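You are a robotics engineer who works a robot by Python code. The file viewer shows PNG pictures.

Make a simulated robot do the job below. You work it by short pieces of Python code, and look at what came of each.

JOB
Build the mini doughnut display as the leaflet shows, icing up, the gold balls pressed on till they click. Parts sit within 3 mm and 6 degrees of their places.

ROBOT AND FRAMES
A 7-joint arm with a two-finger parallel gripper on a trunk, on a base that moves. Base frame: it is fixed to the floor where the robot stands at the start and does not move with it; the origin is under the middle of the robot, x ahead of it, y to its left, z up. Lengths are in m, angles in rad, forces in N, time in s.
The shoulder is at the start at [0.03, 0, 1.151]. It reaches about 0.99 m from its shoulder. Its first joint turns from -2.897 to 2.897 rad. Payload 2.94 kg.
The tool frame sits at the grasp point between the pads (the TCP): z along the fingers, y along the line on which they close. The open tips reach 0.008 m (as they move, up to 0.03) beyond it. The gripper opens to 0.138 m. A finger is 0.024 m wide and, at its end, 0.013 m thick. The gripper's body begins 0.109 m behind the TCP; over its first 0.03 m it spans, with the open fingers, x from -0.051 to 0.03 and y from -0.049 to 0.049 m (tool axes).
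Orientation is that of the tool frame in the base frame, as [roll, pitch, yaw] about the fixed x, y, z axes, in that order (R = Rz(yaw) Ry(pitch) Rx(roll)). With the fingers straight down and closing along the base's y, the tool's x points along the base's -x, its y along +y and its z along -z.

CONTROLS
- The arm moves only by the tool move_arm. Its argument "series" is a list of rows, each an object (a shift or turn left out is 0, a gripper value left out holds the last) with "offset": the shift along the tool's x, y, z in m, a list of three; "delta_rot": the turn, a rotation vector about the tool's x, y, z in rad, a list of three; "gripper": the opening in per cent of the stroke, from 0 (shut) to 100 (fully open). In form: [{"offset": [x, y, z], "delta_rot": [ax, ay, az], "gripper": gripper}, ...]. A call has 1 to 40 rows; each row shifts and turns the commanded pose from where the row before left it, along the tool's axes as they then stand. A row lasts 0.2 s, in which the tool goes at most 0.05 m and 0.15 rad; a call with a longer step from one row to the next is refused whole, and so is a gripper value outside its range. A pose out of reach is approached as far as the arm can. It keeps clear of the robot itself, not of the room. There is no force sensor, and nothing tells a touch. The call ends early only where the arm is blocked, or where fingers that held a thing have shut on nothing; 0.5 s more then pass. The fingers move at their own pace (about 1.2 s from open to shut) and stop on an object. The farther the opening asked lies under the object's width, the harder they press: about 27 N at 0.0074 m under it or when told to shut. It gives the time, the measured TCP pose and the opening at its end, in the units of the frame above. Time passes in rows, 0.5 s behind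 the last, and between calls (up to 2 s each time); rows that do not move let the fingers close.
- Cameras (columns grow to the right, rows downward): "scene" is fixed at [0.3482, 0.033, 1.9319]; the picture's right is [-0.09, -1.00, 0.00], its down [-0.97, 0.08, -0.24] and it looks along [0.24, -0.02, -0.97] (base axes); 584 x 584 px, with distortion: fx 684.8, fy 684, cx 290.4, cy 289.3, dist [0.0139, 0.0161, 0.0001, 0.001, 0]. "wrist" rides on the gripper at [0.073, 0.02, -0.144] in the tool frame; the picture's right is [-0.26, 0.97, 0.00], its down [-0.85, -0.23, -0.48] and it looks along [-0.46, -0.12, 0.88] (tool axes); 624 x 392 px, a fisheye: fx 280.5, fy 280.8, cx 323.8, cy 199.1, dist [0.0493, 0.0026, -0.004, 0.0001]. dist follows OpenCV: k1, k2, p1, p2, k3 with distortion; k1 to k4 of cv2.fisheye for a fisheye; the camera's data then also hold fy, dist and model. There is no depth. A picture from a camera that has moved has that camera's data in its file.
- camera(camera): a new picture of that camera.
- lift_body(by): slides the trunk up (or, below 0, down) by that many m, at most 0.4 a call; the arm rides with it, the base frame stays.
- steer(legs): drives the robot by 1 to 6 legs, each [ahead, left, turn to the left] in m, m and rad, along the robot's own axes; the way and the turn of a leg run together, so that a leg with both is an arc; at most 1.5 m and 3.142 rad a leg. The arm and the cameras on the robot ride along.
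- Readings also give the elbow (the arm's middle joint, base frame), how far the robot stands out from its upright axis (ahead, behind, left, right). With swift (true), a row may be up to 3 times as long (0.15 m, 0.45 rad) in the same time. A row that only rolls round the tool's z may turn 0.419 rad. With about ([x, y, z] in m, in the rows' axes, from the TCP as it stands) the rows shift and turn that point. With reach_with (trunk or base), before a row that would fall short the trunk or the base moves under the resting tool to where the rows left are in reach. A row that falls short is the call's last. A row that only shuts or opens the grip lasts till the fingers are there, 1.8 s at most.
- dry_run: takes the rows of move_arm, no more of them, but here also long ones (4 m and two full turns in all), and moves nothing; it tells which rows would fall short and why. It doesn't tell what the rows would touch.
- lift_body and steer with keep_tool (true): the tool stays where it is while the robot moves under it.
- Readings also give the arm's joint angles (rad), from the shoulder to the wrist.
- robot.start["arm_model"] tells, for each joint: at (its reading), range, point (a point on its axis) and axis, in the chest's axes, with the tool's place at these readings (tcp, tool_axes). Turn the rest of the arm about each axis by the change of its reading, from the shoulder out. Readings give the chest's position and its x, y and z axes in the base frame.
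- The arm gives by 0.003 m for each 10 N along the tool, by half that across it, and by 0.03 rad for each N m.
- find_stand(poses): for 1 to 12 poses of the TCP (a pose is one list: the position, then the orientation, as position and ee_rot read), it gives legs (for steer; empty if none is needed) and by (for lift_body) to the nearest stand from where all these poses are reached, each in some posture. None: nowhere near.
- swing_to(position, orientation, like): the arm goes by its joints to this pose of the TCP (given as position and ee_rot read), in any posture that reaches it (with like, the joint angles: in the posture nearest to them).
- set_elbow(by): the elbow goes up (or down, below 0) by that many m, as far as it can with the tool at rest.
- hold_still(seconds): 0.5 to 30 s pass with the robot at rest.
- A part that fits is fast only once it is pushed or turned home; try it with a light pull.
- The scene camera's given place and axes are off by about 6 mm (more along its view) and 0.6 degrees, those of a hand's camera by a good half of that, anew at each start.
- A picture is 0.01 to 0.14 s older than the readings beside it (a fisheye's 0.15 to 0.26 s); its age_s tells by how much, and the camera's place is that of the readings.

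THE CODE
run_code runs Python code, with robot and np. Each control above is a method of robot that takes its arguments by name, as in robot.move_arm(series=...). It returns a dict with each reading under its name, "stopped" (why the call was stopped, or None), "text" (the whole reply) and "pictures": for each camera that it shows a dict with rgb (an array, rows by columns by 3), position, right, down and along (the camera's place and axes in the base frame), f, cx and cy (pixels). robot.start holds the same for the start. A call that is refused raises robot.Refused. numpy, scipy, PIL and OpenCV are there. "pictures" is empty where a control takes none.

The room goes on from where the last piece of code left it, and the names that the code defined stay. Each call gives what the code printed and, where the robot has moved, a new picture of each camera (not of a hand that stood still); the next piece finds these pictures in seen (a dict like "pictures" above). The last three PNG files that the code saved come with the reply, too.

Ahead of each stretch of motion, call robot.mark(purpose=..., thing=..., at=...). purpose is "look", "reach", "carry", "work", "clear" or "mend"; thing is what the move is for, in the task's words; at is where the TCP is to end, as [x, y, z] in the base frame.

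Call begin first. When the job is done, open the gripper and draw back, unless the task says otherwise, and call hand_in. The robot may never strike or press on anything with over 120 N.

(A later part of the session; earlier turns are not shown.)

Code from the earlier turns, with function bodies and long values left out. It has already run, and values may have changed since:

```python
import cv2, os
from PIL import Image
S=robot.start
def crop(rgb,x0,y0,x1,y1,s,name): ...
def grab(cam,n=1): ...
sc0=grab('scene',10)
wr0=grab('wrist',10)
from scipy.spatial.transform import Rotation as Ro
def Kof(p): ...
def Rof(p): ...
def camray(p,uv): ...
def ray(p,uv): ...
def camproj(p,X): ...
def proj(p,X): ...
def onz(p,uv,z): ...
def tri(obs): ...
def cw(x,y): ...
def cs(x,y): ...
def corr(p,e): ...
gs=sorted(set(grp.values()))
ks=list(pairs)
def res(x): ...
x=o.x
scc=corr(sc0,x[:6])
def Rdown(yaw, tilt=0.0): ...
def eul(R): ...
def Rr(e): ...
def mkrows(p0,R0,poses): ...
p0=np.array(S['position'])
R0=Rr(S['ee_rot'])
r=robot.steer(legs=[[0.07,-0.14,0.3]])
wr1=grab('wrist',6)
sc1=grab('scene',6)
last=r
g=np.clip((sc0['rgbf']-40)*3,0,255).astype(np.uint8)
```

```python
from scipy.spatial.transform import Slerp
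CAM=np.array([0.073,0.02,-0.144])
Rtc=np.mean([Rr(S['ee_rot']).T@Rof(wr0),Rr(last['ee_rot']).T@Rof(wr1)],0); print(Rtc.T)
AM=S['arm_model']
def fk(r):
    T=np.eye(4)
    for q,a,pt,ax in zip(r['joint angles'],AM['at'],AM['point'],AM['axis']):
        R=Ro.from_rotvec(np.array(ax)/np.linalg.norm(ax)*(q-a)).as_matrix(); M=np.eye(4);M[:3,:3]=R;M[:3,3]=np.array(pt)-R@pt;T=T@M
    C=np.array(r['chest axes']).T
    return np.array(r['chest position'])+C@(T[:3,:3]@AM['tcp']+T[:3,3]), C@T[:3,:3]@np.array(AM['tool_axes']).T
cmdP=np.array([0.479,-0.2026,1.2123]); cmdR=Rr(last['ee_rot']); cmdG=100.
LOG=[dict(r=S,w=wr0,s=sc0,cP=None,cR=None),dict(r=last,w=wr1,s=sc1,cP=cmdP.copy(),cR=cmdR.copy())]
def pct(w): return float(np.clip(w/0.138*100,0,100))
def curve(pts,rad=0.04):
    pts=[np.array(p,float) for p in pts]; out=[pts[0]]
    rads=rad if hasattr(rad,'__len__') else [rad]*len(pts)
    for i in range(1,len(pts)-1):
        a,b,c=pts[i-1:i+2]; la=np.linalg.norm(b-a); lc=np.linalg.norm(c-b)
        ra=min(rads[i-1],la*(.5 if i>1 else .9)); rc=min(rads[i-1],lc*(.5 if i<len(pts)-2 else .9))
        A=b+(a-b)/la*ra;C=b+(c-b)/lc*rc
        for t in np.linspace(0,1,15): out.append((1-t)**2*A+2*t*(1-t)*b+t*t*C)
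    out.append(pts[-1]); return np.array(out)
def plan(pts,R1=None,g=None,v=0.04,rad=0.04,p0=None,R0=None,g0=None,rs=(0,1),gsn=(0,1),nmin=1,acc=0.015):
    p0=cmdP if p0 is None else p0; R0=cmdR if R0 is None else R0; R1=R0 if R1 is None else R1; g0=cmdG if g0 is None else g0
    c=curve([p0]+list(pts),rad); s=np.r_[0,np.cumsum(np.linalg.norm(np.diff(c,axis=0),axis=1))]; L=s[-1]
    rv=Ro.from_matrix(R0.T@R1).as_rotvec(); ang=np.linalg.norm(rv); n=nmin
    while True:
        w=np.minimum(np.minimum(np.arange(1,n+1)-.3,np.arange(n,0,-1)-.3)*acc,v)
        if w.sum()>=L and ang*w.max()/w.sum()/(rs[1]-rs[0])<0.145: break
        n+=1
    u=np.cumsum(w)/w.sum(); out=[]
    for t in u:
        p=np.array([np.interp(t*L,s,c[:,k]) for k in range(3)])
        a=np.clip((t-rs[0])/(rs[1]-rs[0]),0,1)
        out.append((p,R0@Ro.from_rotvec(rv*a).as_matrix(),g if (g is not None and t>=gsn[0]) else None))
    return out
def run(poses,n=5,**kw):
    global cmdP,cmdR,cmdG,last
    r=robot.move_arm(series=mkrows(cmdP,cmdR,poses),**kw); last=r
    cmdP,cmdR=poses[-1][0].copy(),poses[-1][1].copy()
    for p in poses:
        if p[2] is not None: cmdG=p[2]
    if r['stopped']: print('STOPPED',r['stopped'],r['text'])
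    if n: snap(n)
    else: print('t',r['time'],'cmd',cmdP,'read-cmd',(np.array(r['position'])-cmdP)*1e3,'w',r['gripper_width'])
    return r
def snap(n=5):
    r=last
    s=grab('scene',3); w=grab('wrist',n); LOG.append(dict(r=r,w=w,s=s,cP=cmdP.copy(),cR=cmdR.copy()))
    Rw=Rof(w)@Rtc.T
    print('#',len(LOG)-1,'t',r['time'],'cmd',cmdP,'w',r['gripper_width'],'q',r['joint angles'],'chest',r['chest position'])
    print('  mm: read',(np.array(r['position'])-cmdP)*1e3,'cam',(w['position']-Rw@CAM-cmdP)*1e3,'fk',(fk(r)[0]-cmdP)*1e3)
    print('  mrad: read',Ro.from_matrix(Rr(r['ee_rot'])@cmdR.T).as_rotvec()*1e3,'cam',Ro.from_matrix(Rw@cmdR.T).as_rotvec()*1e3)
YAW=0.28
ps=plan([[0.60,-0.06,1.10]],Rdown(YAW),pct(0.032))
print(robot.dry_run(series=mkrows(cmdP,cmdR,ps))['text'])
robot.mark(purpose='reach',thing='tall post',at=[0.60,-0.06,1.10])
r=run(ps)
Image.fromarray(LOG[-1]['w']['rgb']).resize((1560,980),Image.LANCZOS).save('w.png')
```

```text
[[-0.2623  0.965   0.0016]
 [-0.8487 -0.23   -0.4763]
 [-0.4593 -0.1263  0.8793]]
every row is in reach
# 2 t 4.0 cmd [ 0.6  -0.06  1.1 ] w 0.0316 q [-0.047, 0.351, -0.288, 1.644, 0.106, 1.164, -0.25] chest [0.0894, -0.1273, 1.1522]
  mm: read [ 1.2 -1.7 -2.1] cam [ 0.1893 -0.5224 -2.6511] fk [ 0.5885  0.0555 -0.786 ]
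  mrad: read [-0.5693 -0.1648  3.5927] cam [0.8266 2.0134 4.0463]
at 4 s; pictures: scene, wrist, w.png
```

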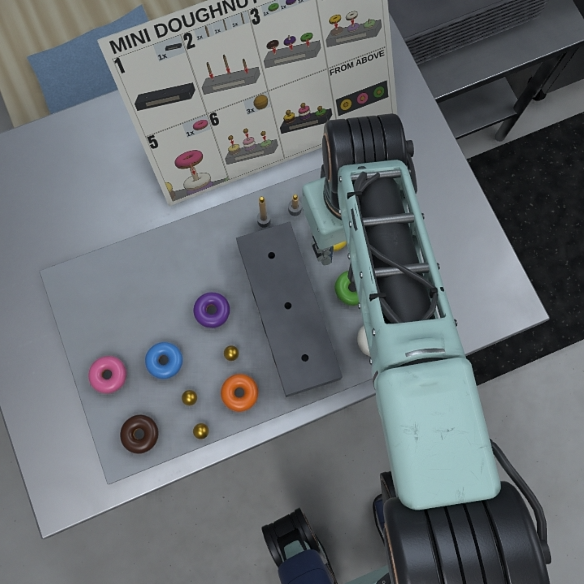

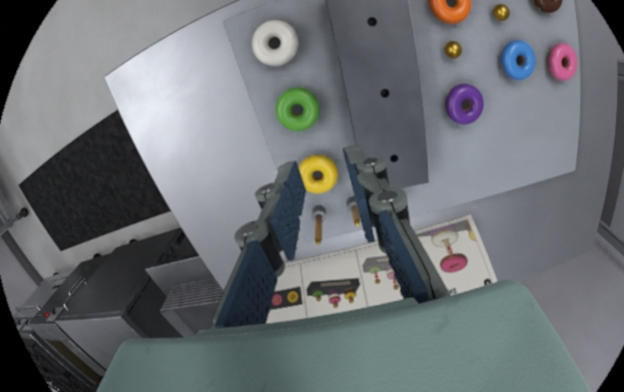

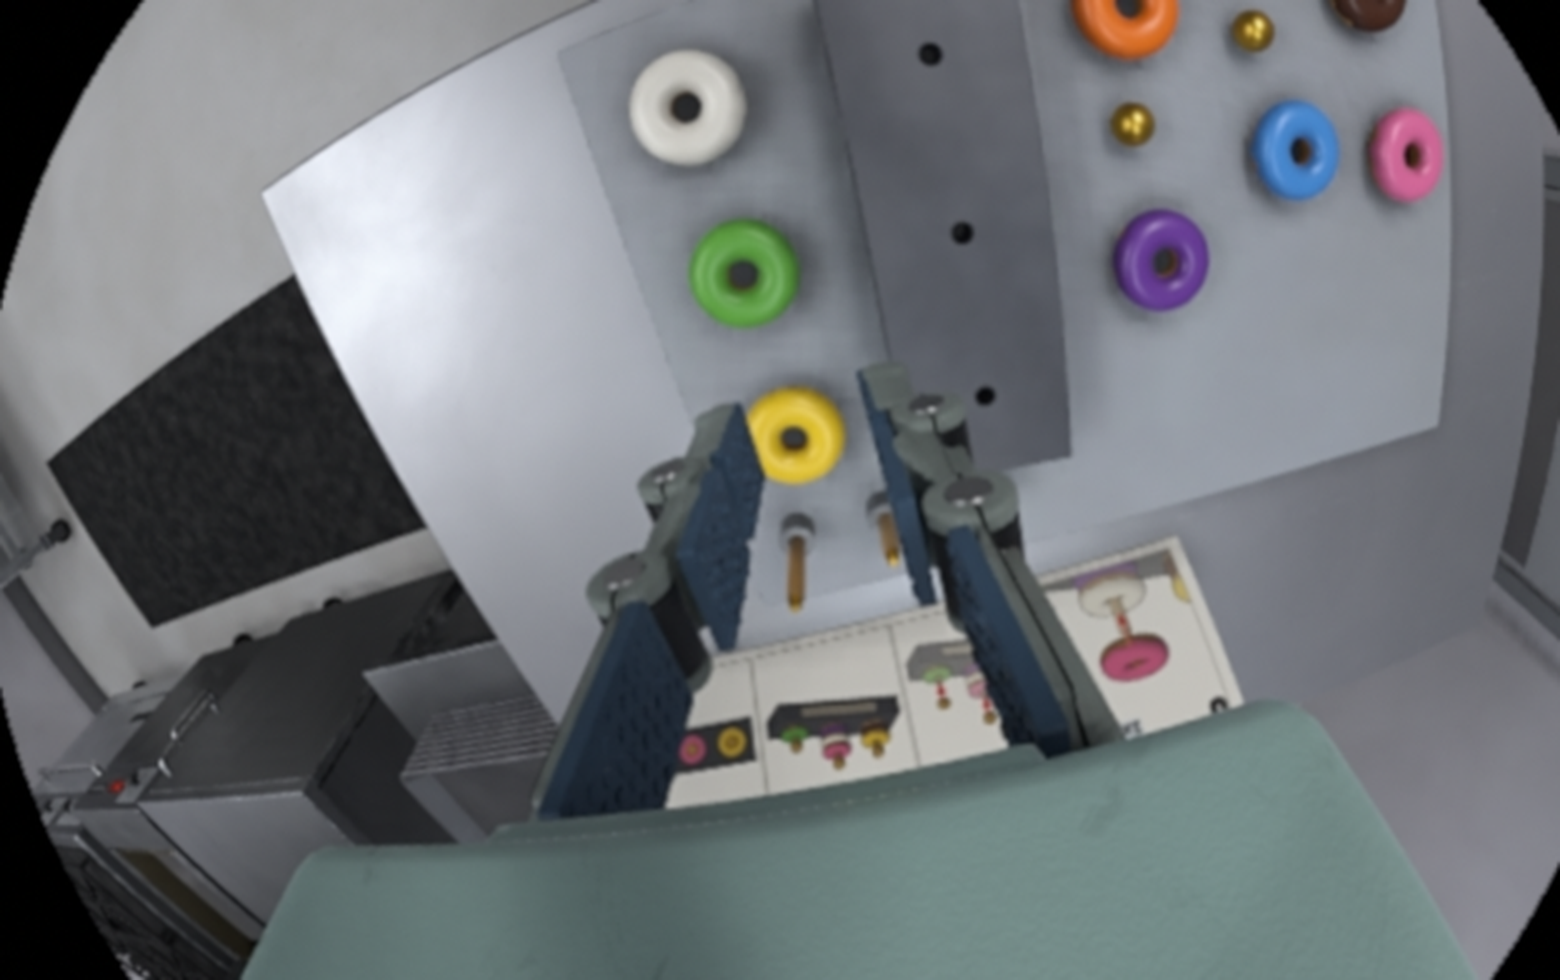

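```python
def gam(p,g=.6): return (255*(p['rgbf']/255)**g).astype(np.uint8)
crop(gam(LOG[2]['w']),225,130,425,280,7,'w.png')
crop(gam(wr0),120,180,240,310,8,'a.png')
crop(gam(wr1),420,120,560,250,8,'base.png')
```

```text
at 4 s; pictures: w.png, a.png, base.png
```

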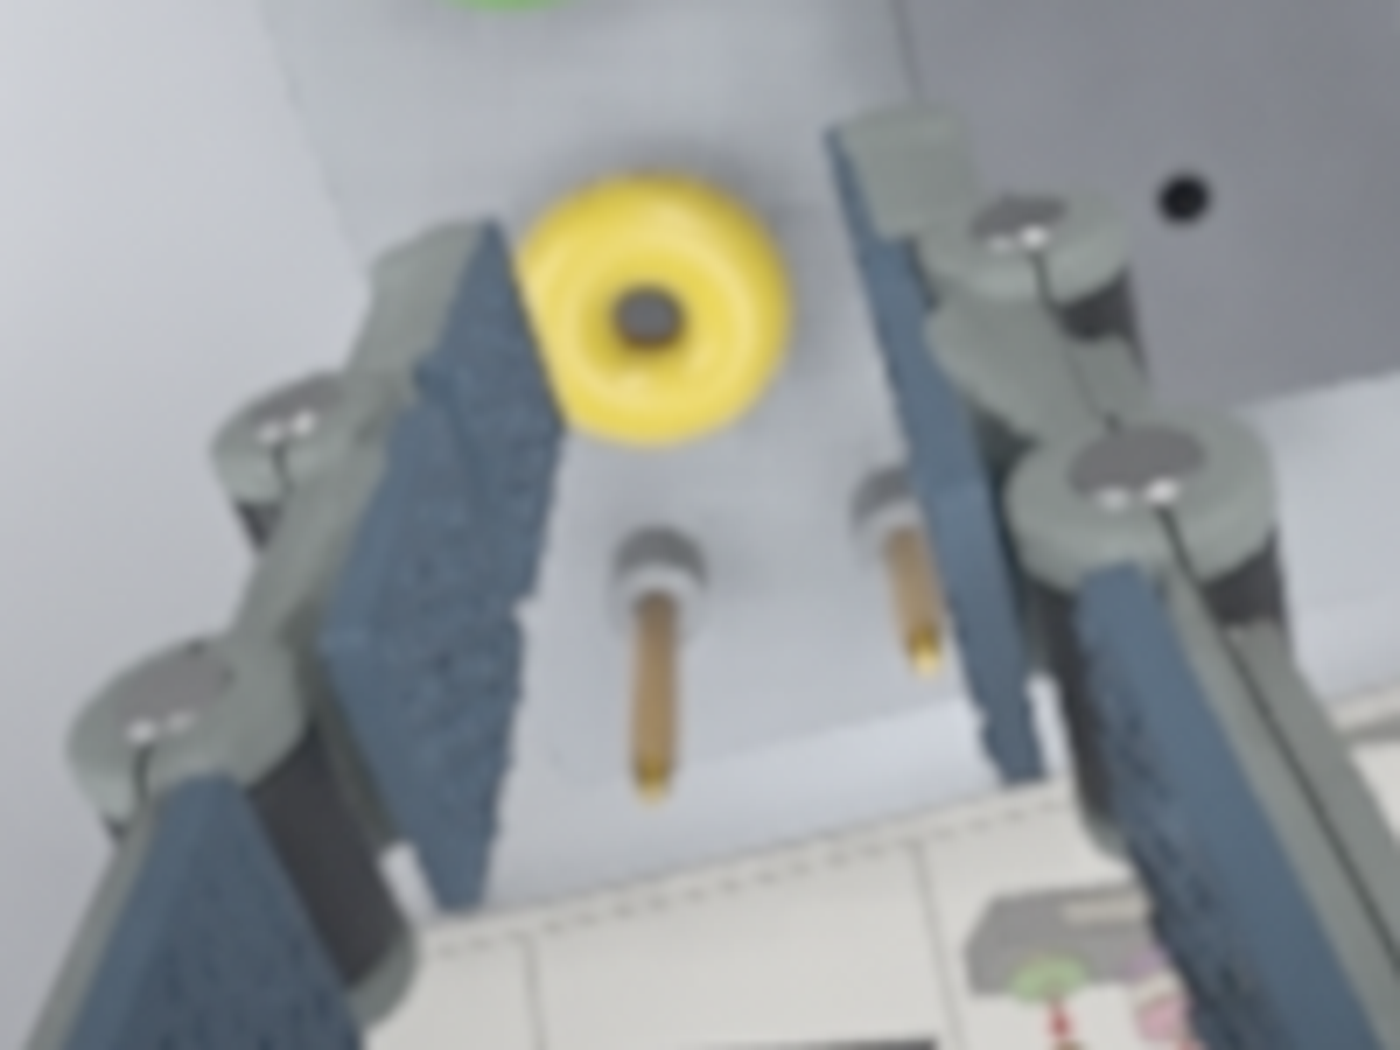

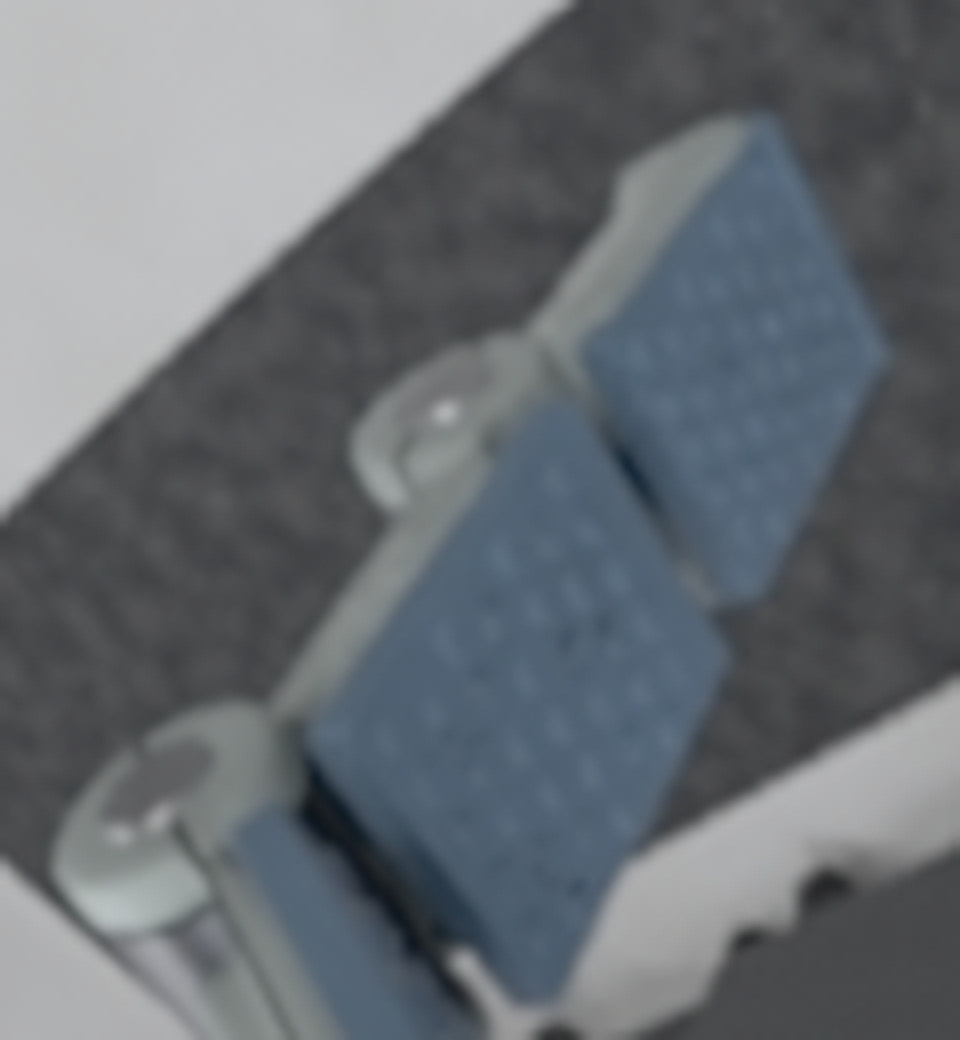

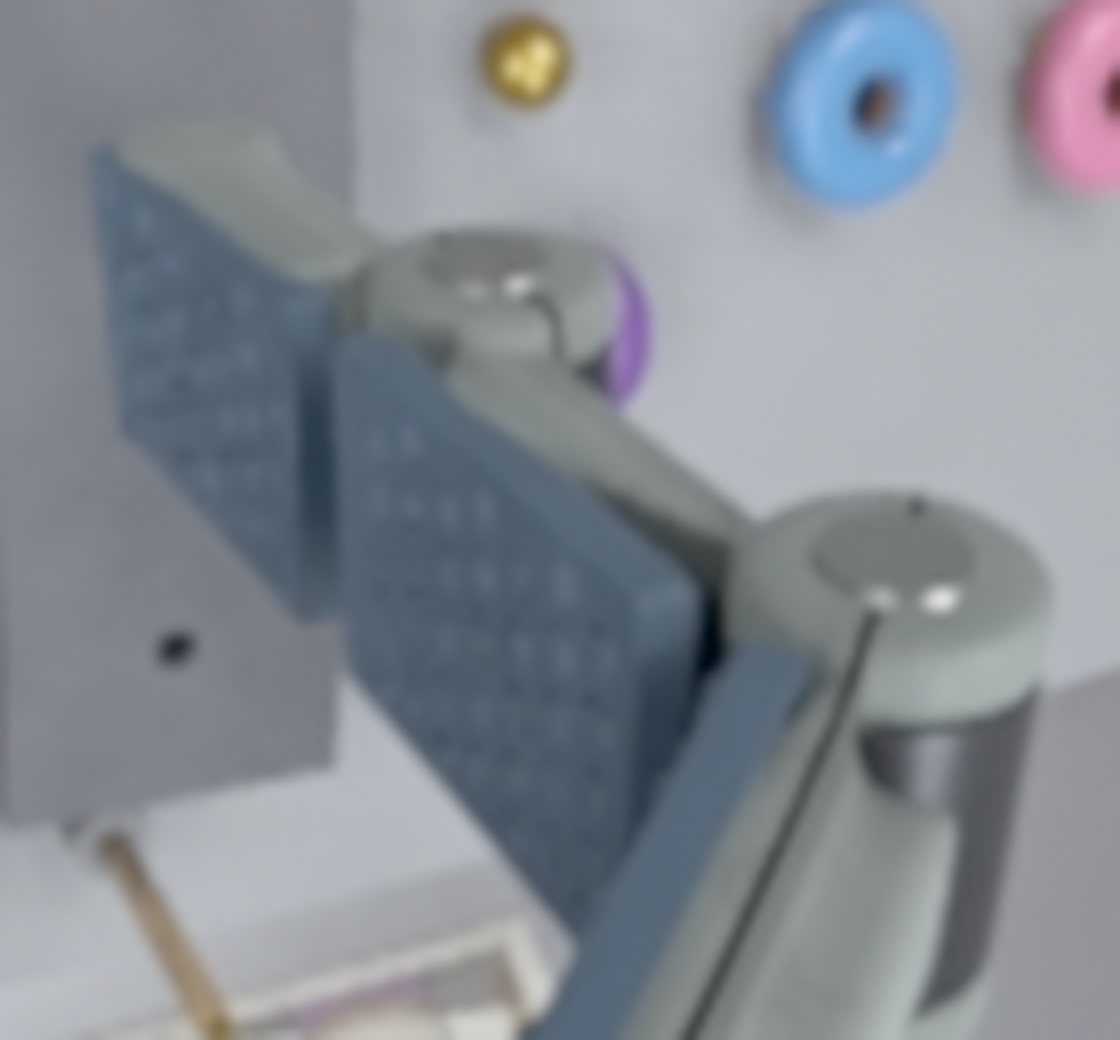

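```python
def px(x0,y0,s): return lambda x,y:(x0+x/s-.5,y0+y/s-.5)
tc=dict(wr0); tc['position']=CAM; tc['right'],tc['down'],tc['along']=Rtc.T
def onplane(p,uv,ax,v):
    d=ray(p,uv); t=(v-p['position'][ax])/d[:,ax]; return p['position']+d*t[:,None]
a=px(120,180,8);b=px(420,120,8);c=px(225,130,7)
print(onplane(tc,[a(770,110),a(893,355),a(757,600),a(733,655),a(560,1000)],1,-.069))
print(onplane(tc,[b(92,148),b(122,432),b(305,622),b(348,660),b(636,600)],1,.069))
print(onplane(tc,[c(497,217),c(566,428),c(533,598),c(478,908)],1,-.0158))
print(onplane(tc,[c(497,217),c(820,130)],0,.012))
print('pins open',onplane(tc,[a(445,388),a(157,780),b(487,260),b(892,552)],0,.017))
print('pins 32',onplane(tc,[c(295,402),c(172,687),c(1018,215),c(1138,458)],0,.017))
print('outer 32',onplane(tc,[c(210,450),c(68,745),c(1130,205),c(1272,455)],0,.015))
```

```text
[[ 0.0144 -0.069   0.0113]
 [-0.0104 -0.069   0.0118]
 [-0.0089 -0.069  -0.0231]
 [-0.0092 -0.069  -0.029 ]
 [-0.0082 -0.069  -0.0624]]
[[ 0.0158  0.069   0.0089]
 [-0.0075  0.069   0.0091]
 [-0.0052  0.069  -0.0263]
 [-0.0042  0.069  -0.0331]
 [ 0.0177  0.069  -0.0658]]
[[ 0.0145 -0.0158  0.0317]
 [-0.0085 -0.0158  0.0309]
 [-0.0063 -0.0158 -0.0048]
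 [-0.0042 -0.0158 -0.0465]]
[[ 0.012  -0.0173  0.0391]
 [ 0.012   0.0158  0.0402]]
pins open [[ 0.017  -0.0787 -0.0293]
 [ 0.017  -0.0795 -0.068 ]
 [ 0.017   0.082  -0.027 ]
 [ 0.017   0.0828 -0.0665]]
pins 32 [[ 0.017  -0.028  -0.007 ]
 [ 0.017  -0.0286 -0.0464]
 [ 0.017   0.0297 -0.0059]
 [ 0.017   0.0308 -0.046 ]]
outer 32 [[ 0.015  -0.0361 -0.0074]
 [ 0.015  -0.0367 -0.0472]
 [ 0.015   0.0385 -0.0043]
 [ 0.015   0.0386 -0.0457]]
at 4 s; pictures: none, as the robot has not moved
```

```python
from scipy.ndimage import map_coordinates, gaussian_filter1d
from scipy.sparse import lil_matrix
PAR={};PRI={}
def addp(k,v,sd): PAR[k]=np.array(v,float).ravel().copy(); PRI[k]=(PAR[k].copy(),np.ones(len(PAR[k]))*np.array(sd))
addp('es',np.zeros(6),[.005,.005,.009,.008,.008,.008]); PAR['es']=x[:6].copy()
addp('ew',np.zeros(6),[.003,.003,.005,.005,.005,.005]); PAR['ew']=x[6:12].copy()
addp('zm',.8688,.03); addp('zt',.9048,.03)
addp('base',[.5604,.0119,.234,.128,.044],.05)
for k,v in dict(hf=[.6425,.0313],hm=[.5604,.0119],hn=[.4783,-.0078]).items(): addp(k,v,.03)
addp('hr',.0055,.002)
DN=['white','green','yellow','orange','brown','pink','blue','purple']
for k in DN[:-1]+['b1','b2','b3']: addp(k,x[12+len(gs)+2*ks.index(k):][:2],.03)
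addp('purple',onz(scc,(211.5,309.5),.8785)[0,:2],.03)
addp('dn',[.8785,.0175,.010],[.03,.004,.002]); addp('bl',[.8786,.011],[.03,.003])
addp('biasw',0,.3); addp('biass',0,.3)
addp('tip138',.008,.0005); addp('tip32',.0295,.002); addp('padw',.012,.0004)
def toolpose0(i):
    L=LOG[i]; r=L['r']; Rw=Rof(L['w'])@Rtc.T; u,s,vt=np.linalg.svd(Rw+Rr(r['ee_rot'])); R=u@vt
    return (np.array(r['position'])+L['w']['position']-R@CAM)/2,R
u_,s_,vt_=np.linalg.svd(Rtc);Rtc=u_@vt_
TP0={}
def addview(i):
    TP0[i]=toolpose0(i); addp('v%d'%i,np.zeros(6),[.0006]*3+[.001]*3)
def toolpose(i,P=PAR):
    p,R=TP0[i];e=P['v%d'%i]; return p+e[:3],Ro.from_rotvec(e[3:]).as_matrix()@R
INTR={k:wr0[k] for k in('f','fy','cx','cy','dist','model')}
def wcam(p,R,P=PAR):
    e=P['ew'];q=dict(INTR);q['position']=p+R@(CAM+Rtc@e[:3]);q['R']=R@Rtc@Ro.from_rotvec(e[3:]).as_matrix();return q
_Rof=Rof
def Rof(p): return p['R'] if 'R' in p else _Rof(p)
def cam(v,P=PAR):
    if v=='s':
        q=corr({k:sc0[k] for k in sc0 if k[:3]!='rgb'},P['es']); q['R']=_Rof(q); return q
    if v=='t': return wcam(np.zeros(3),np.eye(3),P)
    return wcam(*toolpose(v,P),P)
def unit(v): return v/np.linalg.norm(v,axis=-1,keepdims=True)
def circ(c,r,t): return np.c_[c[0]+r*np.cos(t),c[1]+r*np.sin(t),np.full(len(t),c[2])]
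def sph(c,r,t,C):
    d=c-C;D=np.linalg.norm(d);d=d/D;a=unit(np.cross(d,[0,1.,0]));b=np.cross(d,a);s=r/D
    return c-d*r*s+r*np.sqrt(1-s*s)*(np.outer(np.cos(t),a)+np.outer(np.sin(t),b))
def tor(c,Rc,r,t,C,sg=1):
    e=np.c_[np.cos(t),np.sin(t),0*t];q=c+Rc*e;v=C-q;a=(v*e).sum(1);b=v[:,2];h=np.hypot(a,b)
    ph=np.arctan2(b,a)-sg*np.arccos(r/h);return q+r*(e*np.cos(ph)[:,None]+np.outer(np.sin(ph),[0,0,1]))
def bcorn(P):
    b=P['base'];u=np.array([np.cos(b[2]),np.sin(b[2])]);w=np.array([-u[1],u[0]])
    return [b[:2]+u*b[3]*i+w*b[4]*j for i,j in((1,1),(1,-1),(-1,-1),(-1,1))]
def cyl(xy,r,z,sg,C):
    d=C[:2]-xy;D=np.linalg.norm(d);a=np.arctan2(d[1],d[0])+sg*np.arccos(r/D)
    return np.c_[np.full(len(z),xy[0]+r*np.cos(a)),np.full(len(z),xy[1]+r*np.sin(a)),z]
def contour(c,t,P,C):
    k=c[0]
    if k=='hole': return circ(np.r_[P[c[1]],P['zt']],P['hr'][0],t)
    if k=='dn': return tor(np.r_[P[c[1]],P['dn'][0]],P['dn'][1],P['dn'][2],t,C)
    if k=='ball': return sph(np.r_[P[c[1]],P['bl'][0]],P['bl'][1],t,C)
    if k in('top','bot'):
        q=bcorn(P);a,b=q[c[1]],q[(c[1]+1)%4];return np.c_[a+np.outer(t,b-a),np.full(len(t),P['zt' if k=='top' else 'zm'][0])]
    if k=='post': return cyl(P[c[1]],P['pr'][0],t,c[2],C)
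def deps(c):
    return {'hole':[c[1],'zt','hr'],'dn':[c[1],'dn'],'ball':[c[1],'bl'],'top':['base','zt'],'bot':['base','zm'],'post':[c[1],'pr']}[c[0]]
def tipz(w): return float(np.interp(w,[0,.032,.056,.075,.1,.138],[.0295,.0295,.028,.0255,.0205,.008]))
def gmask(w,held=None):
    m=np.zeros((392,624),np.uint8);c=cam('t');z=tipz(w)
    def hull(P): cv2.fillConvexPoly(m,cv2.convexHull(np.round(proj(c,np.array(P))).astype(np.int32)),1)
    for s in(1,-1):
        hull([[a,s*(w/2+b),z-d] for a in(-.014,.014) for b in(-.001,.015) for d in(-.001,.04)])
        hull([[a,s*(w/2+b),z-d] for a in(-.017,.017) for b in(0,.024) for d in(.026,.088)])
        hull([[a,s*(w/2+b),z-.075] for a in(-.017,.017) for b in(0,.024)]+[[a,s*b,-.11] for a in(-.017,.017) for b in(.015,.045)])
    cv2.fillPoly(m,[np.array([[80,392],[120,335],[515,275],[624,392]])],1)
    if held is not None: hull(held)
    return cv2.dilate(m,np.ones((7,7),np.uint8))
EDG={};PTS=[]
def img(v): return sc0['rgbf'] if v=='s' else LOG[v]['w']['rgbf']
def findedge(I,uv,nrm,rng,chroma=False):
    ss=np.arange(-rng-1.5,rng+1.51,.125);tg=np.c_[-nrm[:,1],nrm[:,0]]
    pr=0
    for o in(-.7,0,.7):
        Q=uv[:,None]+o*tg[:,None]+ss[None,:,None]*nrm[:,None]
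        pr=pr+np.stack([map_coordinates(I[...,k],[Q[...,1],Q[...,0]],order=1,mode='nearest') for k in range(3)],-1)/3
    if chroma: pr=pr-pr.mean(-1,keepdims=True)
    g=np.linalg.norm(gaussian_filter1d(pr,5,axis=1,order=1),axis=-1)*8
    j=12+np.argmax(g[:,12:-12],1);ok=(j>12)&(j<len(ss)-13)
    return ss[j],g[np.arange(len(j)),j]*ok
def measure(v,cs_,rng=3,held=None,thr=4):
    c=cam(v);I=img(v);m=np.zeros(I.shape[:2],np.uint8) if v=='s' else gmask(LOG[v]['r']['gripper_width'],held)
    for k in cs_:
        if k[0]=='post': t=np.linspace(k[3],k[4],10)
        else: t=np.linspace(.04,.96,16) if k[0] in('top','bot') else np.linspace(0,2*np.pi,25 if k[0]=='dn' else 17)[:-1]
        uv=proj(c,contour(k,t,PAR,c['position']));d=unit(proj(c,contour(k,t+1e-4,PAR,c['position']))-uv);n=np.c_[d[:,1],-d[:,0]]
        if k[0] in('dn','ball','hole') and ((uv-uv.mean(0))*n).sum()<0: n=-n
        ok=(uv[:,0]>4)&(uv[:,0]<I.shape[1]-5)&(uv[:,1]>4)&(uv[:,1]<I.shape[0]-5)
        ok[ok]&=m[uv[ok,1].astype(int),uv[ok,0].astype(int)]==0
        s,g=findedge(I,uv,n,rng,chroma=(k[0]=='post'));ok&=g>thr
        EDG.pop((v,k),None)
        if ok.sum()>=(len(t)*.55 if k[0] in('dn','ball','hole') else 3): EDG[(v,k)]=(t[ok],(uv+n*s[:,None])[ok],n[ok])
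SIG={'hole':.25,'dn':.5,'ball':.45,'top':.5,'bot':.8,'post':.4}
def vdeps(v): return ['es'] if v=='s' else ['ew'] if v=='t' else ['ew','v%d'%v]
def solve(show=True):
    keys=list(PAR);off=np.cumsum([0]+[len(PAR[k]) for k in keys]);ix={k:slice(off[i],off[i+1]) for i,k in enumerate(keys)}
    mu=np.concatenate([PRI[k][0] for k in keys]);sg=np.concatenate([PRI[k][1] for k in keys])
    vs={v for v,_ in EDG}|{p[0] for p in PTS}
    def blocks(x):
        P={k:x[ix[k]] for k in keys};C={v:cam(v,P) for v in vs};r=[]
        for (v,k),(t,uv,n) in EDG.items():
            e=((proj(C[v],contour(k,t,P,C[v]['position']))-uv)*n).sum(1)
            if k[0] in('dn','ball','hole'): e=e-.75*e.mean()
            e=e/SIG[k[0]]; r.append(np.sign(e)*np.sqrt(2*np.log1p(e*e/2)))
        for v,f,uv,s,dp in PTS: r.append((proj(C[v],f(P))[0]-uv)/s)
        return r
    x0=np.concatenate([PAR[k] for k in keys]);B=blocks(x0);N=len(x0)
    J=lil_matrix((N+sum(map(len,B)),N),dtype=int);J.setdiag(1);o=N
    for b,dp in zip(B,[vdeps(v)+deps(k) for v,k in EDG]+[vdeps(p[0])+p[4] for p in PTS]):
        for d in dp: J[o:o+len(b),ix[d]]=1
        o+=len(b)
    from scipy.optimize._numdiff import approx_derivative
    F=lambda x:np.concatenate([(x-mu)/sg]+blocks(x))
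    for it in range(12):
        f=F(x0);Jd=approx_derivative(F,x0,method='2-point',f0=f,sparsity=J,abs_step=1e-7).toarray();H=Jd.T@Jd;dx=-np.linalg.solve(H,Jd.T@f);a=1
        while (F(x0+a*dx)**2).sum()>f@f and a>.01:a/=2
        x0=x0+a*dx
        if np.abs(a*dx).max()<1e-5:break
    sd=np.sqrt(np.diag(np.linalg.inv(H)));global SD,RES;SD={k:sd[ix[k]] for k in keys}
    for k in keys: PAR[k]=x0[ix[k]].copy()
    RES=blocks(x0)
    print('rms',np.sqrt(np.mean(F(x0)**2)),'it',it)
    for k in(keys if show is True else show or []): print(k,PAR[k],'+-',np.round(SD[k]*1e3,1))
def overlay(v,box=None,s=2.5,name='w.png',extra=(),g=1.):
    I=img(v);box=box or (0,0,I.shape[1],I.shape[0]);c=cam(v)
    im=np.array(Image.fromarray((255*(I/255)**g).astype(np.uint8)).crop(box).resize((int((box[2]-box[0])*s),int((box[3]-box[1])*s)),Image.BICUBIC))
    def dot(Q,col):
        for q in Q: cv2.circle(im,(int(((q[0]-box[0]+.5)*s-.5)*16),int(((q[1]-box[1]+.5)*s-.5)*16)),20,col,-1,cv2.LINE_AA,4)
    for (vv,k),(t,uv,n) in EDG.items():
        if vv==v: dot(uv,(0,255,0));dot(proj(c,contour(k,t,PAR,c['position'])),(255,0,0))
    for X in extra: dot(proj(c,X),(0,255,255))
    Image.fromarray(im).save(name)
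for i in range(3): addview(i)
a=px(120,180,8);b=px(420,120,8);c=px(225,130,7)
def padpt(sx,y,key,uv,s=.6): PTS.append(('t',lambda P:np.array([sx*P['padw'][0],y,P[key][0]]),np.array(uv),s,['padw',key]))
padpt(1,-.069,'tip138',a(770,108));padpt(-1,-.069,'tip138',a(893,355));padpt(1,.069,'tip138',b(92,146));padpt(-1,.069,'tip138',b(122,432))
padpt(1,-.0158,'tip32',c(497,215));padpt(-1,-.0158,'tip32',c(566,428));padpt(1,.0158,'tip32',c(820,128))
# coarse points first
def hp(v,k,uv,s=.7): PTS.append((v,lambda P:np.r_[P[k],P['zt']],np.array(uv),s,[k,'zt']))
d=px(340,60,6);e=px(0,0,2.5)
for k,u0,u2 in(('hf',cs(258,477),e(985,396)),('hm',cs(340,728),e(962,233)),('hn',cs(426,988),e(930,54))): hp('s',k,u0);hp(2,k,u2)
hp(1,'hn',d(600,323));hp(1,'hf',d(611,847));hp(0,'hf',cw(535,773))
ALL=[('hole',k) for k in('hf','hm','hn')]+[('dn',k) for k in DN]+[('ball',k) for k in('b1','b2','b3')]
measure('s',ALL);measure(0,ALL);solve([])
for it in range(2):
    for v in('s',0,1,2): measure(v,ALL,3 if it==0 else 2)
    solve(it==1)
overlay(2,name='w.png');overlay(1,(330,40,600,280),5,'a.png');overlay('s',(70,180,420,470),4,'base.png')
```

```text
rms 0.816062128573945 it 7
rms 0.8326591710276977 it 9
rms 0.643695612645227 it 4
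es [ 0.002   0.0055 -0.0111 -0.0003  0.006  -0.0051] +- [3.3 3.3 2.1 3.3 3.2 2.1]
ew [ 0.0022  0.0038 -0.0005 -0.0001 -0.0096  0.0052] +- [0.4 0.4 0.7 1.8 1.8 1.8]
zm [0.8688] +- [30.]
zt [0.9049] +- [1.5]
base [0.5604 0.0119 0.234  0.128  0.044 ] +- [50. 50. 50. 50. 50.]
hf [0.6491 0.0291] +- [1.  0.8]
hm [0.5661 0.0101] +- [0.8 0.7]
hn [ 0.483 -0.009] +- [0.7 0.7]
hr [0.0051] +- [0.1]
white [ 0.5071 -0.1236] +- [0.7 0.6]
green [ 0.5928 -0.0967] +- [0.9 0.6]
yellow [ 0.6856 -0.0709] +- [1.1 0.7]
orange [0.441  0.0955] +- [0.8 0.9]
brown [0.3915 0.2498] +- [1.  1.4]
pink [0.4862 0.2979] +- [1.1 1.5]
blue [0.5015 0.2109] +- [1.  1.3]
b1 [0.5038 0.1044] +- [0.9 1. ]
b2 [0.4401 0.1727] +- [0.9 1.2]
b3 [0.3883 0.1577] +- [0.9 1.1]
purple [0.5748 0.1302] +- [1. 1.]
dn [0.8789 0.0236 0.0048] +- [1.6 0.7 0.7]
bl [0.8753 0.0116] +- [1.6 0.3]
biasw [0.] +- [300.]
biass [0.] +- [300.]
tip138 [0.0081] +- [0.5]
tip32 [0.0288] +- [0.8]
padw [0.0119] +- [0.2]
v0 [ 0.0001 -0.0002  0.     -0.0004  0.0003 -0.0004] +- [0.5 0.5 0.5 0.8 0.9 0.8]
v1 [ 0.0004  0.0001  0.0003 -0.0002 -0.0002  0.0008] +- [0.4 0.4 0.5 0.8 0.9 0.7]
v2 [-0.0005  0.0002 -0.0004  0.0003  0.0001 -0.0007] +- [0.5 0.5 0.5 0.9 1.  0.8]
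at 4 s; pictures: w.png, a.png, base.png
```

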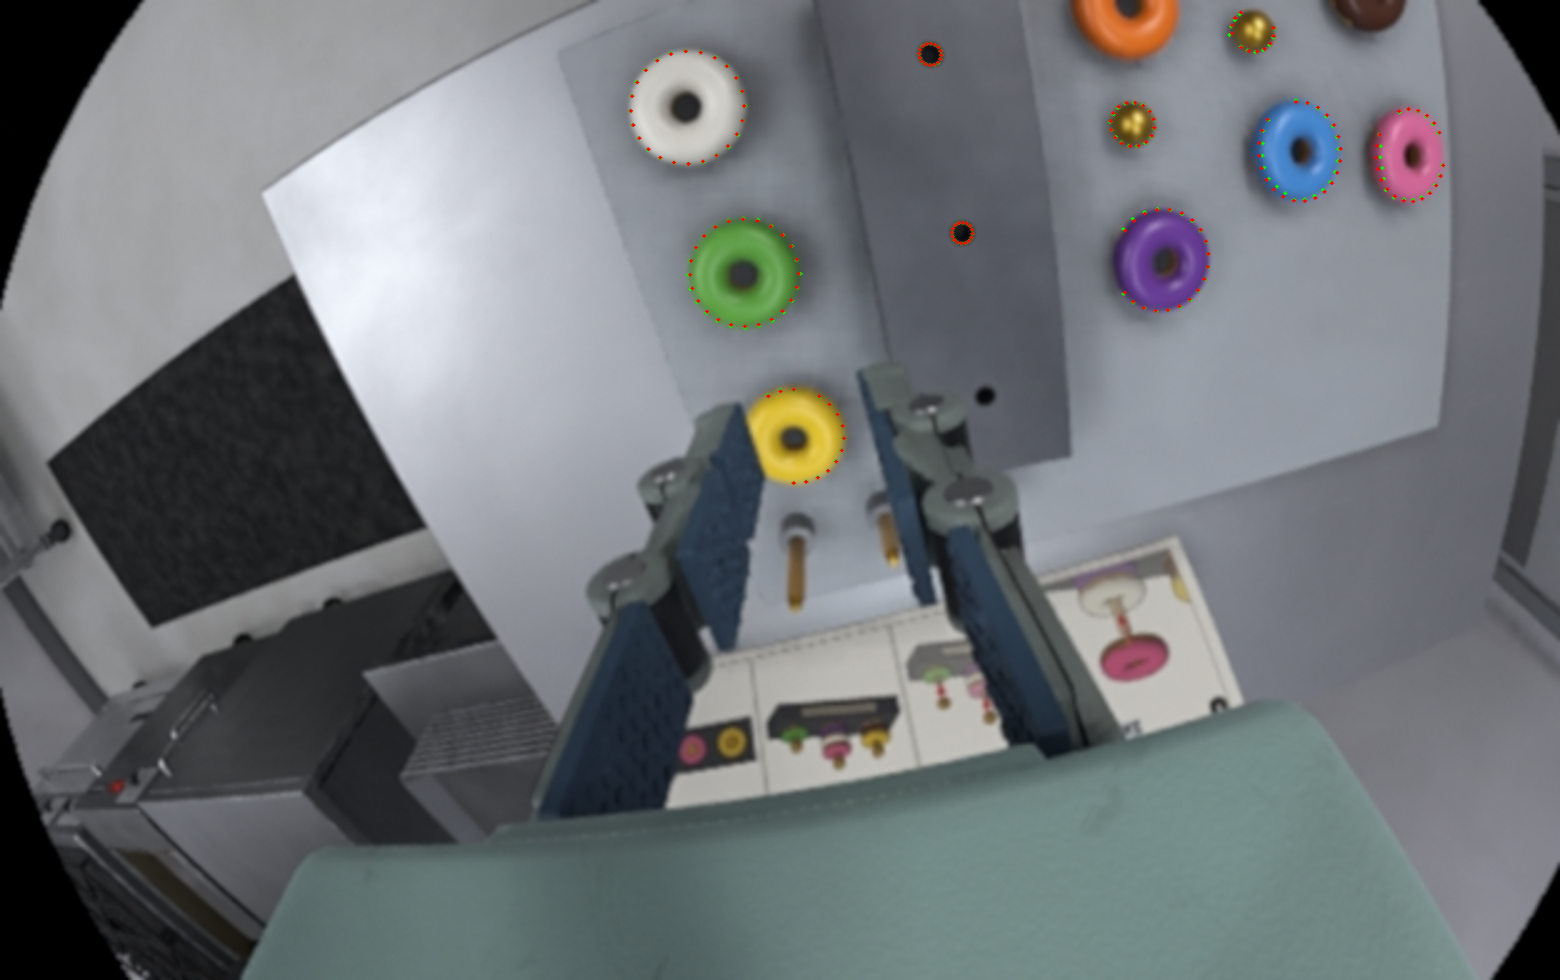

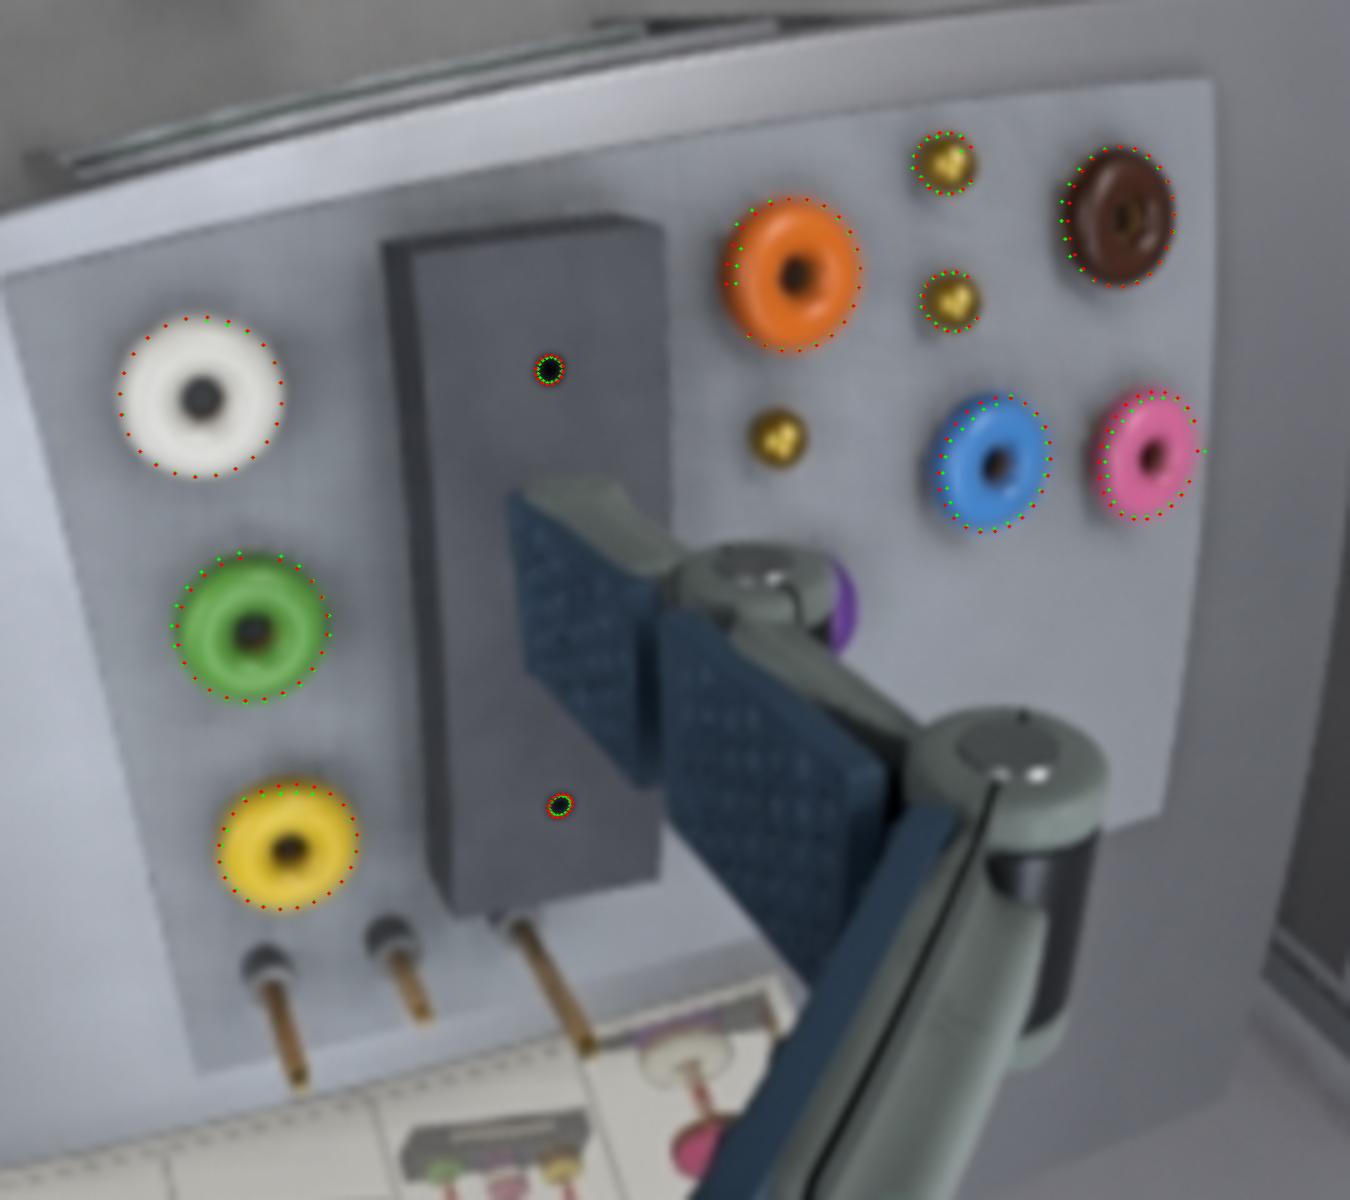

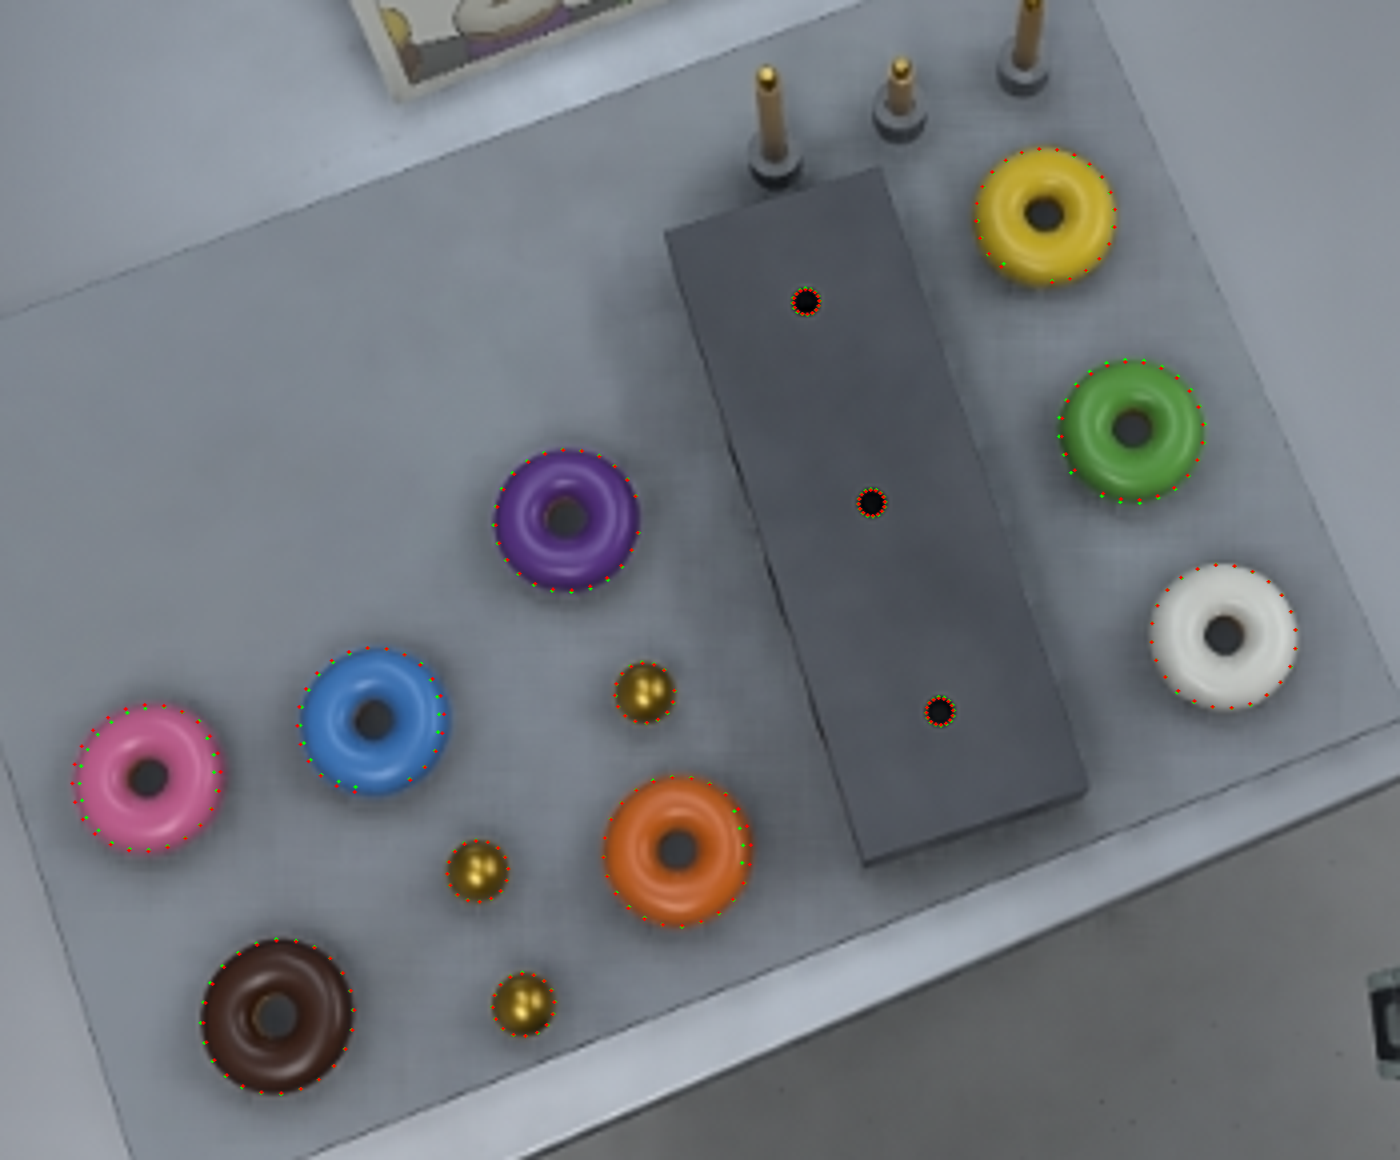

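```python
def findedge(I,uv,nrm,rng,chroma=False):
    ss=np.arange(-rng-1.5,rng+1.51,.125);tg=np.c_[-nrm[:,1],nrm[:,0]];pr=0
    for o in(-.7,0,.7):
        Q=uv[:,None]+o*tg[:,None]+ss[None,:,None]*nrm[:,None]
        pr=pr+np.stack([map_coordinates(I[...,k],[Q[...,1],Q[...,0]],order=1,mode='nearest') for k in range(3)],-1)/3
    if chroma or CHR[0]: pr=100*pr/(pr.mean(-1,keepdims=True)+10); pr=pr-pr.mean(-1,keepdims=True)
    g=np.linalg.norm(gaussian_filter1d(pr,5,axis=1,order=1),axis=-1)*8
    j=12+np.argmax(g[:,12:-12],1);ok=(j>12)&(j<len(ss)-13)
    return ss[j],g[np.arange(len(j)),j]*ok
CHR=[False]; _measure=measure
def measure(v,cs_,rng=3,held=None,thr=4):
    for k in cs_:
        CHR[0]=(k[0]=='ball' or (k[0]=='dn' and k[1] not in('white','brown')))
        _measure(v,[k],rng,held,thr if k[0] not in('top','bot') else 2.5); CHR[0]=False
SIG['dn']=1.2
PAR['base'][:3]=[*PAR['hm'],np.arctan2(*(PAR['hf']-PAR['hn'])[::-1])]
q=onz(cam('s'),[cs(81,390),cs(352,309),cs(610,1083),cs(330,1177)],PAR['zt'][0]);print(q,np.linalg.norm(q-np.roll(q,1,0),axis=1))
PAR['base'][3:]=[np.linalg.norm(q[0]-q[3])/2,np.linalg.norm(q[0]-q[1])/2]
PAR['dn'][:]=[.875,.019,.010]
TOP=[('top',i) for i in range(4)]
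for it in range(2):
    for v in('s',0,1,2): measure(v,ALL,2.5)
    measure('s',TOP[:2],2);measure(1,TOP+[('bot',1)],2);measure(2,[TOP[0],TOP[3]],2);measure(0,[TOP[0],TOP[2],TOP[3],('bot',2)],2)
    solve(it==1)
for k,ob in dict(tall=[('s',cs(209,195)),(1,d(648,1138))],short=[('s',cs(377,183)),(1,d(448,1100)),(2,c(927,662)),(0,cw(471,938))],med=[('s',cs(541,98)),(1,d(301,1181)),(2,c(653,790)),(0,cw(392,1010))],
   matnr=[('s',(421,359.5)),(0,cw(37,532)),(2,e(557,52))],matfl=[('s',(40,270)),(0,cw(1012,606)),(2,e(1438,427))],
   stand=[('s',cs(529,184)),(2,c(658,607))],leafl=[('s',(170,204.5)),(2,e(1178,536))]).items():
    print(k,*tri([(cam(v),u) for v,u in ob]))
overlay(1,(330,40,600,280),5,'a.png')
```

```text
[[ 0.6825  0.0829  0.9049]
 [ 0.7026 -0.0051  0.9049]
 [ 0.4501 -0.0623  0.9049]
 [ 0.4289  0.0244  0.9049]] [0.2602 0.0902 0.2589 0.0892]
rms 0.2763151498530916 it 3
rms 0.28506417229826125 it 2
es [ 0.0019  0.0032 -0.0105 -0.0017  0.0049 -0.0045] +- [3.7 3.7 2.3 3.6 3.6 2.2]
ew [ 0.0011  0.0033 -0.0006 -0.003  -0.0043  0.0073] +- [0.4 0.5 0.7 2.  2.1 1.9]
zm [0.8689] +- [1.9]
zt [0.9066] +- [1.6]
base [0.5665 0.0113 0.2272 0.1302 0.0453] +- [0.9 0.8 2.6 0.4 0.2]
hf [0.6495 0.0303] +- [1.1 0.9]
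hm [0.5665 0.0113] +- [0.9 0.8]
hn [ 0.4836 -0.0078] +- [0.7 0.7]
hr [0.0051] +- [0.1]
white [ 0.508  -0.1223] +- [0.8 0.7]
green [ 0.5937 -0.0953] +- [1.  0.8]
yellow [ 0.6856 -0.0693] +- [1.3 0.9]
orange [0.442  0.0961] +- [0.9 1. ]
brown [0.3926 0.2514] +- [1.1 1.5]
pink [0.4868 0.2977] +- [1.1 1.6]
blue [0.5016 0.2104] +- [1.  1.3]
b1 [0.5044 0.1053] +- [0.9 1. ]
b2 [0.4408 0.1736] +- [0.9 1.2]
b3 [0.3891 0.1589] +- [0.9 1.2]
purple [0.5756 0.1318] +- [1.1 1.1]
dn [0.879  0.0178 0.0106] +- [1.8 1.2 1.1]
bl [0.8782 0.0103] +- [1.7 0.2]
biasw [0.] +- [300.]
biass [0.] +- [300.]
tip138 [0.0081] +- [0.5]
tip32 [0.0287] +- [0.8]
padw [0.012] +- [0.2]
v0 [ 0.     -0.0004 -0.0002 -0.0004  0.     -0.0005] +- [0.5 0.5 0.5 0.9 0.9 0.8]
v1 [ 0.0004 -0.0002 -0.0001 -0.0002 -0.0004  0.0002] +- [0.4 0.5 0.5 0.9 0.9 0.8]
v2 [-0.0004  0.0005  0.0003  0.0006  0.0005 -0.0002] +- [0.5 0.5 0.5 0.9 1.  0.8]
tall [0.7212 0.0384 0.9671] [np.float64(0.00024763297244518635), np.float64(0.00024763297244532887)]
short [ 0.7384 -0.014   0.9238] [np.float64(0.00072452686514193), np.float64(0.00036508575418173195), np.float64(0.0016764727614812789), np.float64(0.0009215038623652121)]
med [ 0.7539 -0.067   0.9458] [np.float64(0.000630174584342669), np.float64(0.00013002941491448733), np.float64(0.0011529057768312383), np.float64(0.0007194936297282435)]
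matnr [ 0.4715 -0.1924  0.8641] [np.float64(0.0005503708907022429), np.float64(0.0007949870621966476), np.float64(0.001080032531854192)]
matfl [0.665  0.4052 0.8692] [np.float64(0.0010676311183946147), np.float64(0.001565272623573403), np.float64(0.0008941993296483665)]
stand [ 0.7442 -0.0659  0.8973] [np.float64(0.0009903899976166865), np.float64(0.0009903899976168014)]
leafl [0.7595 0.1912 0.8691] [np.float64(0.0017610614767313306), np.float64(0.001761061476731219)]
at 4 s; pictures: a.png
```

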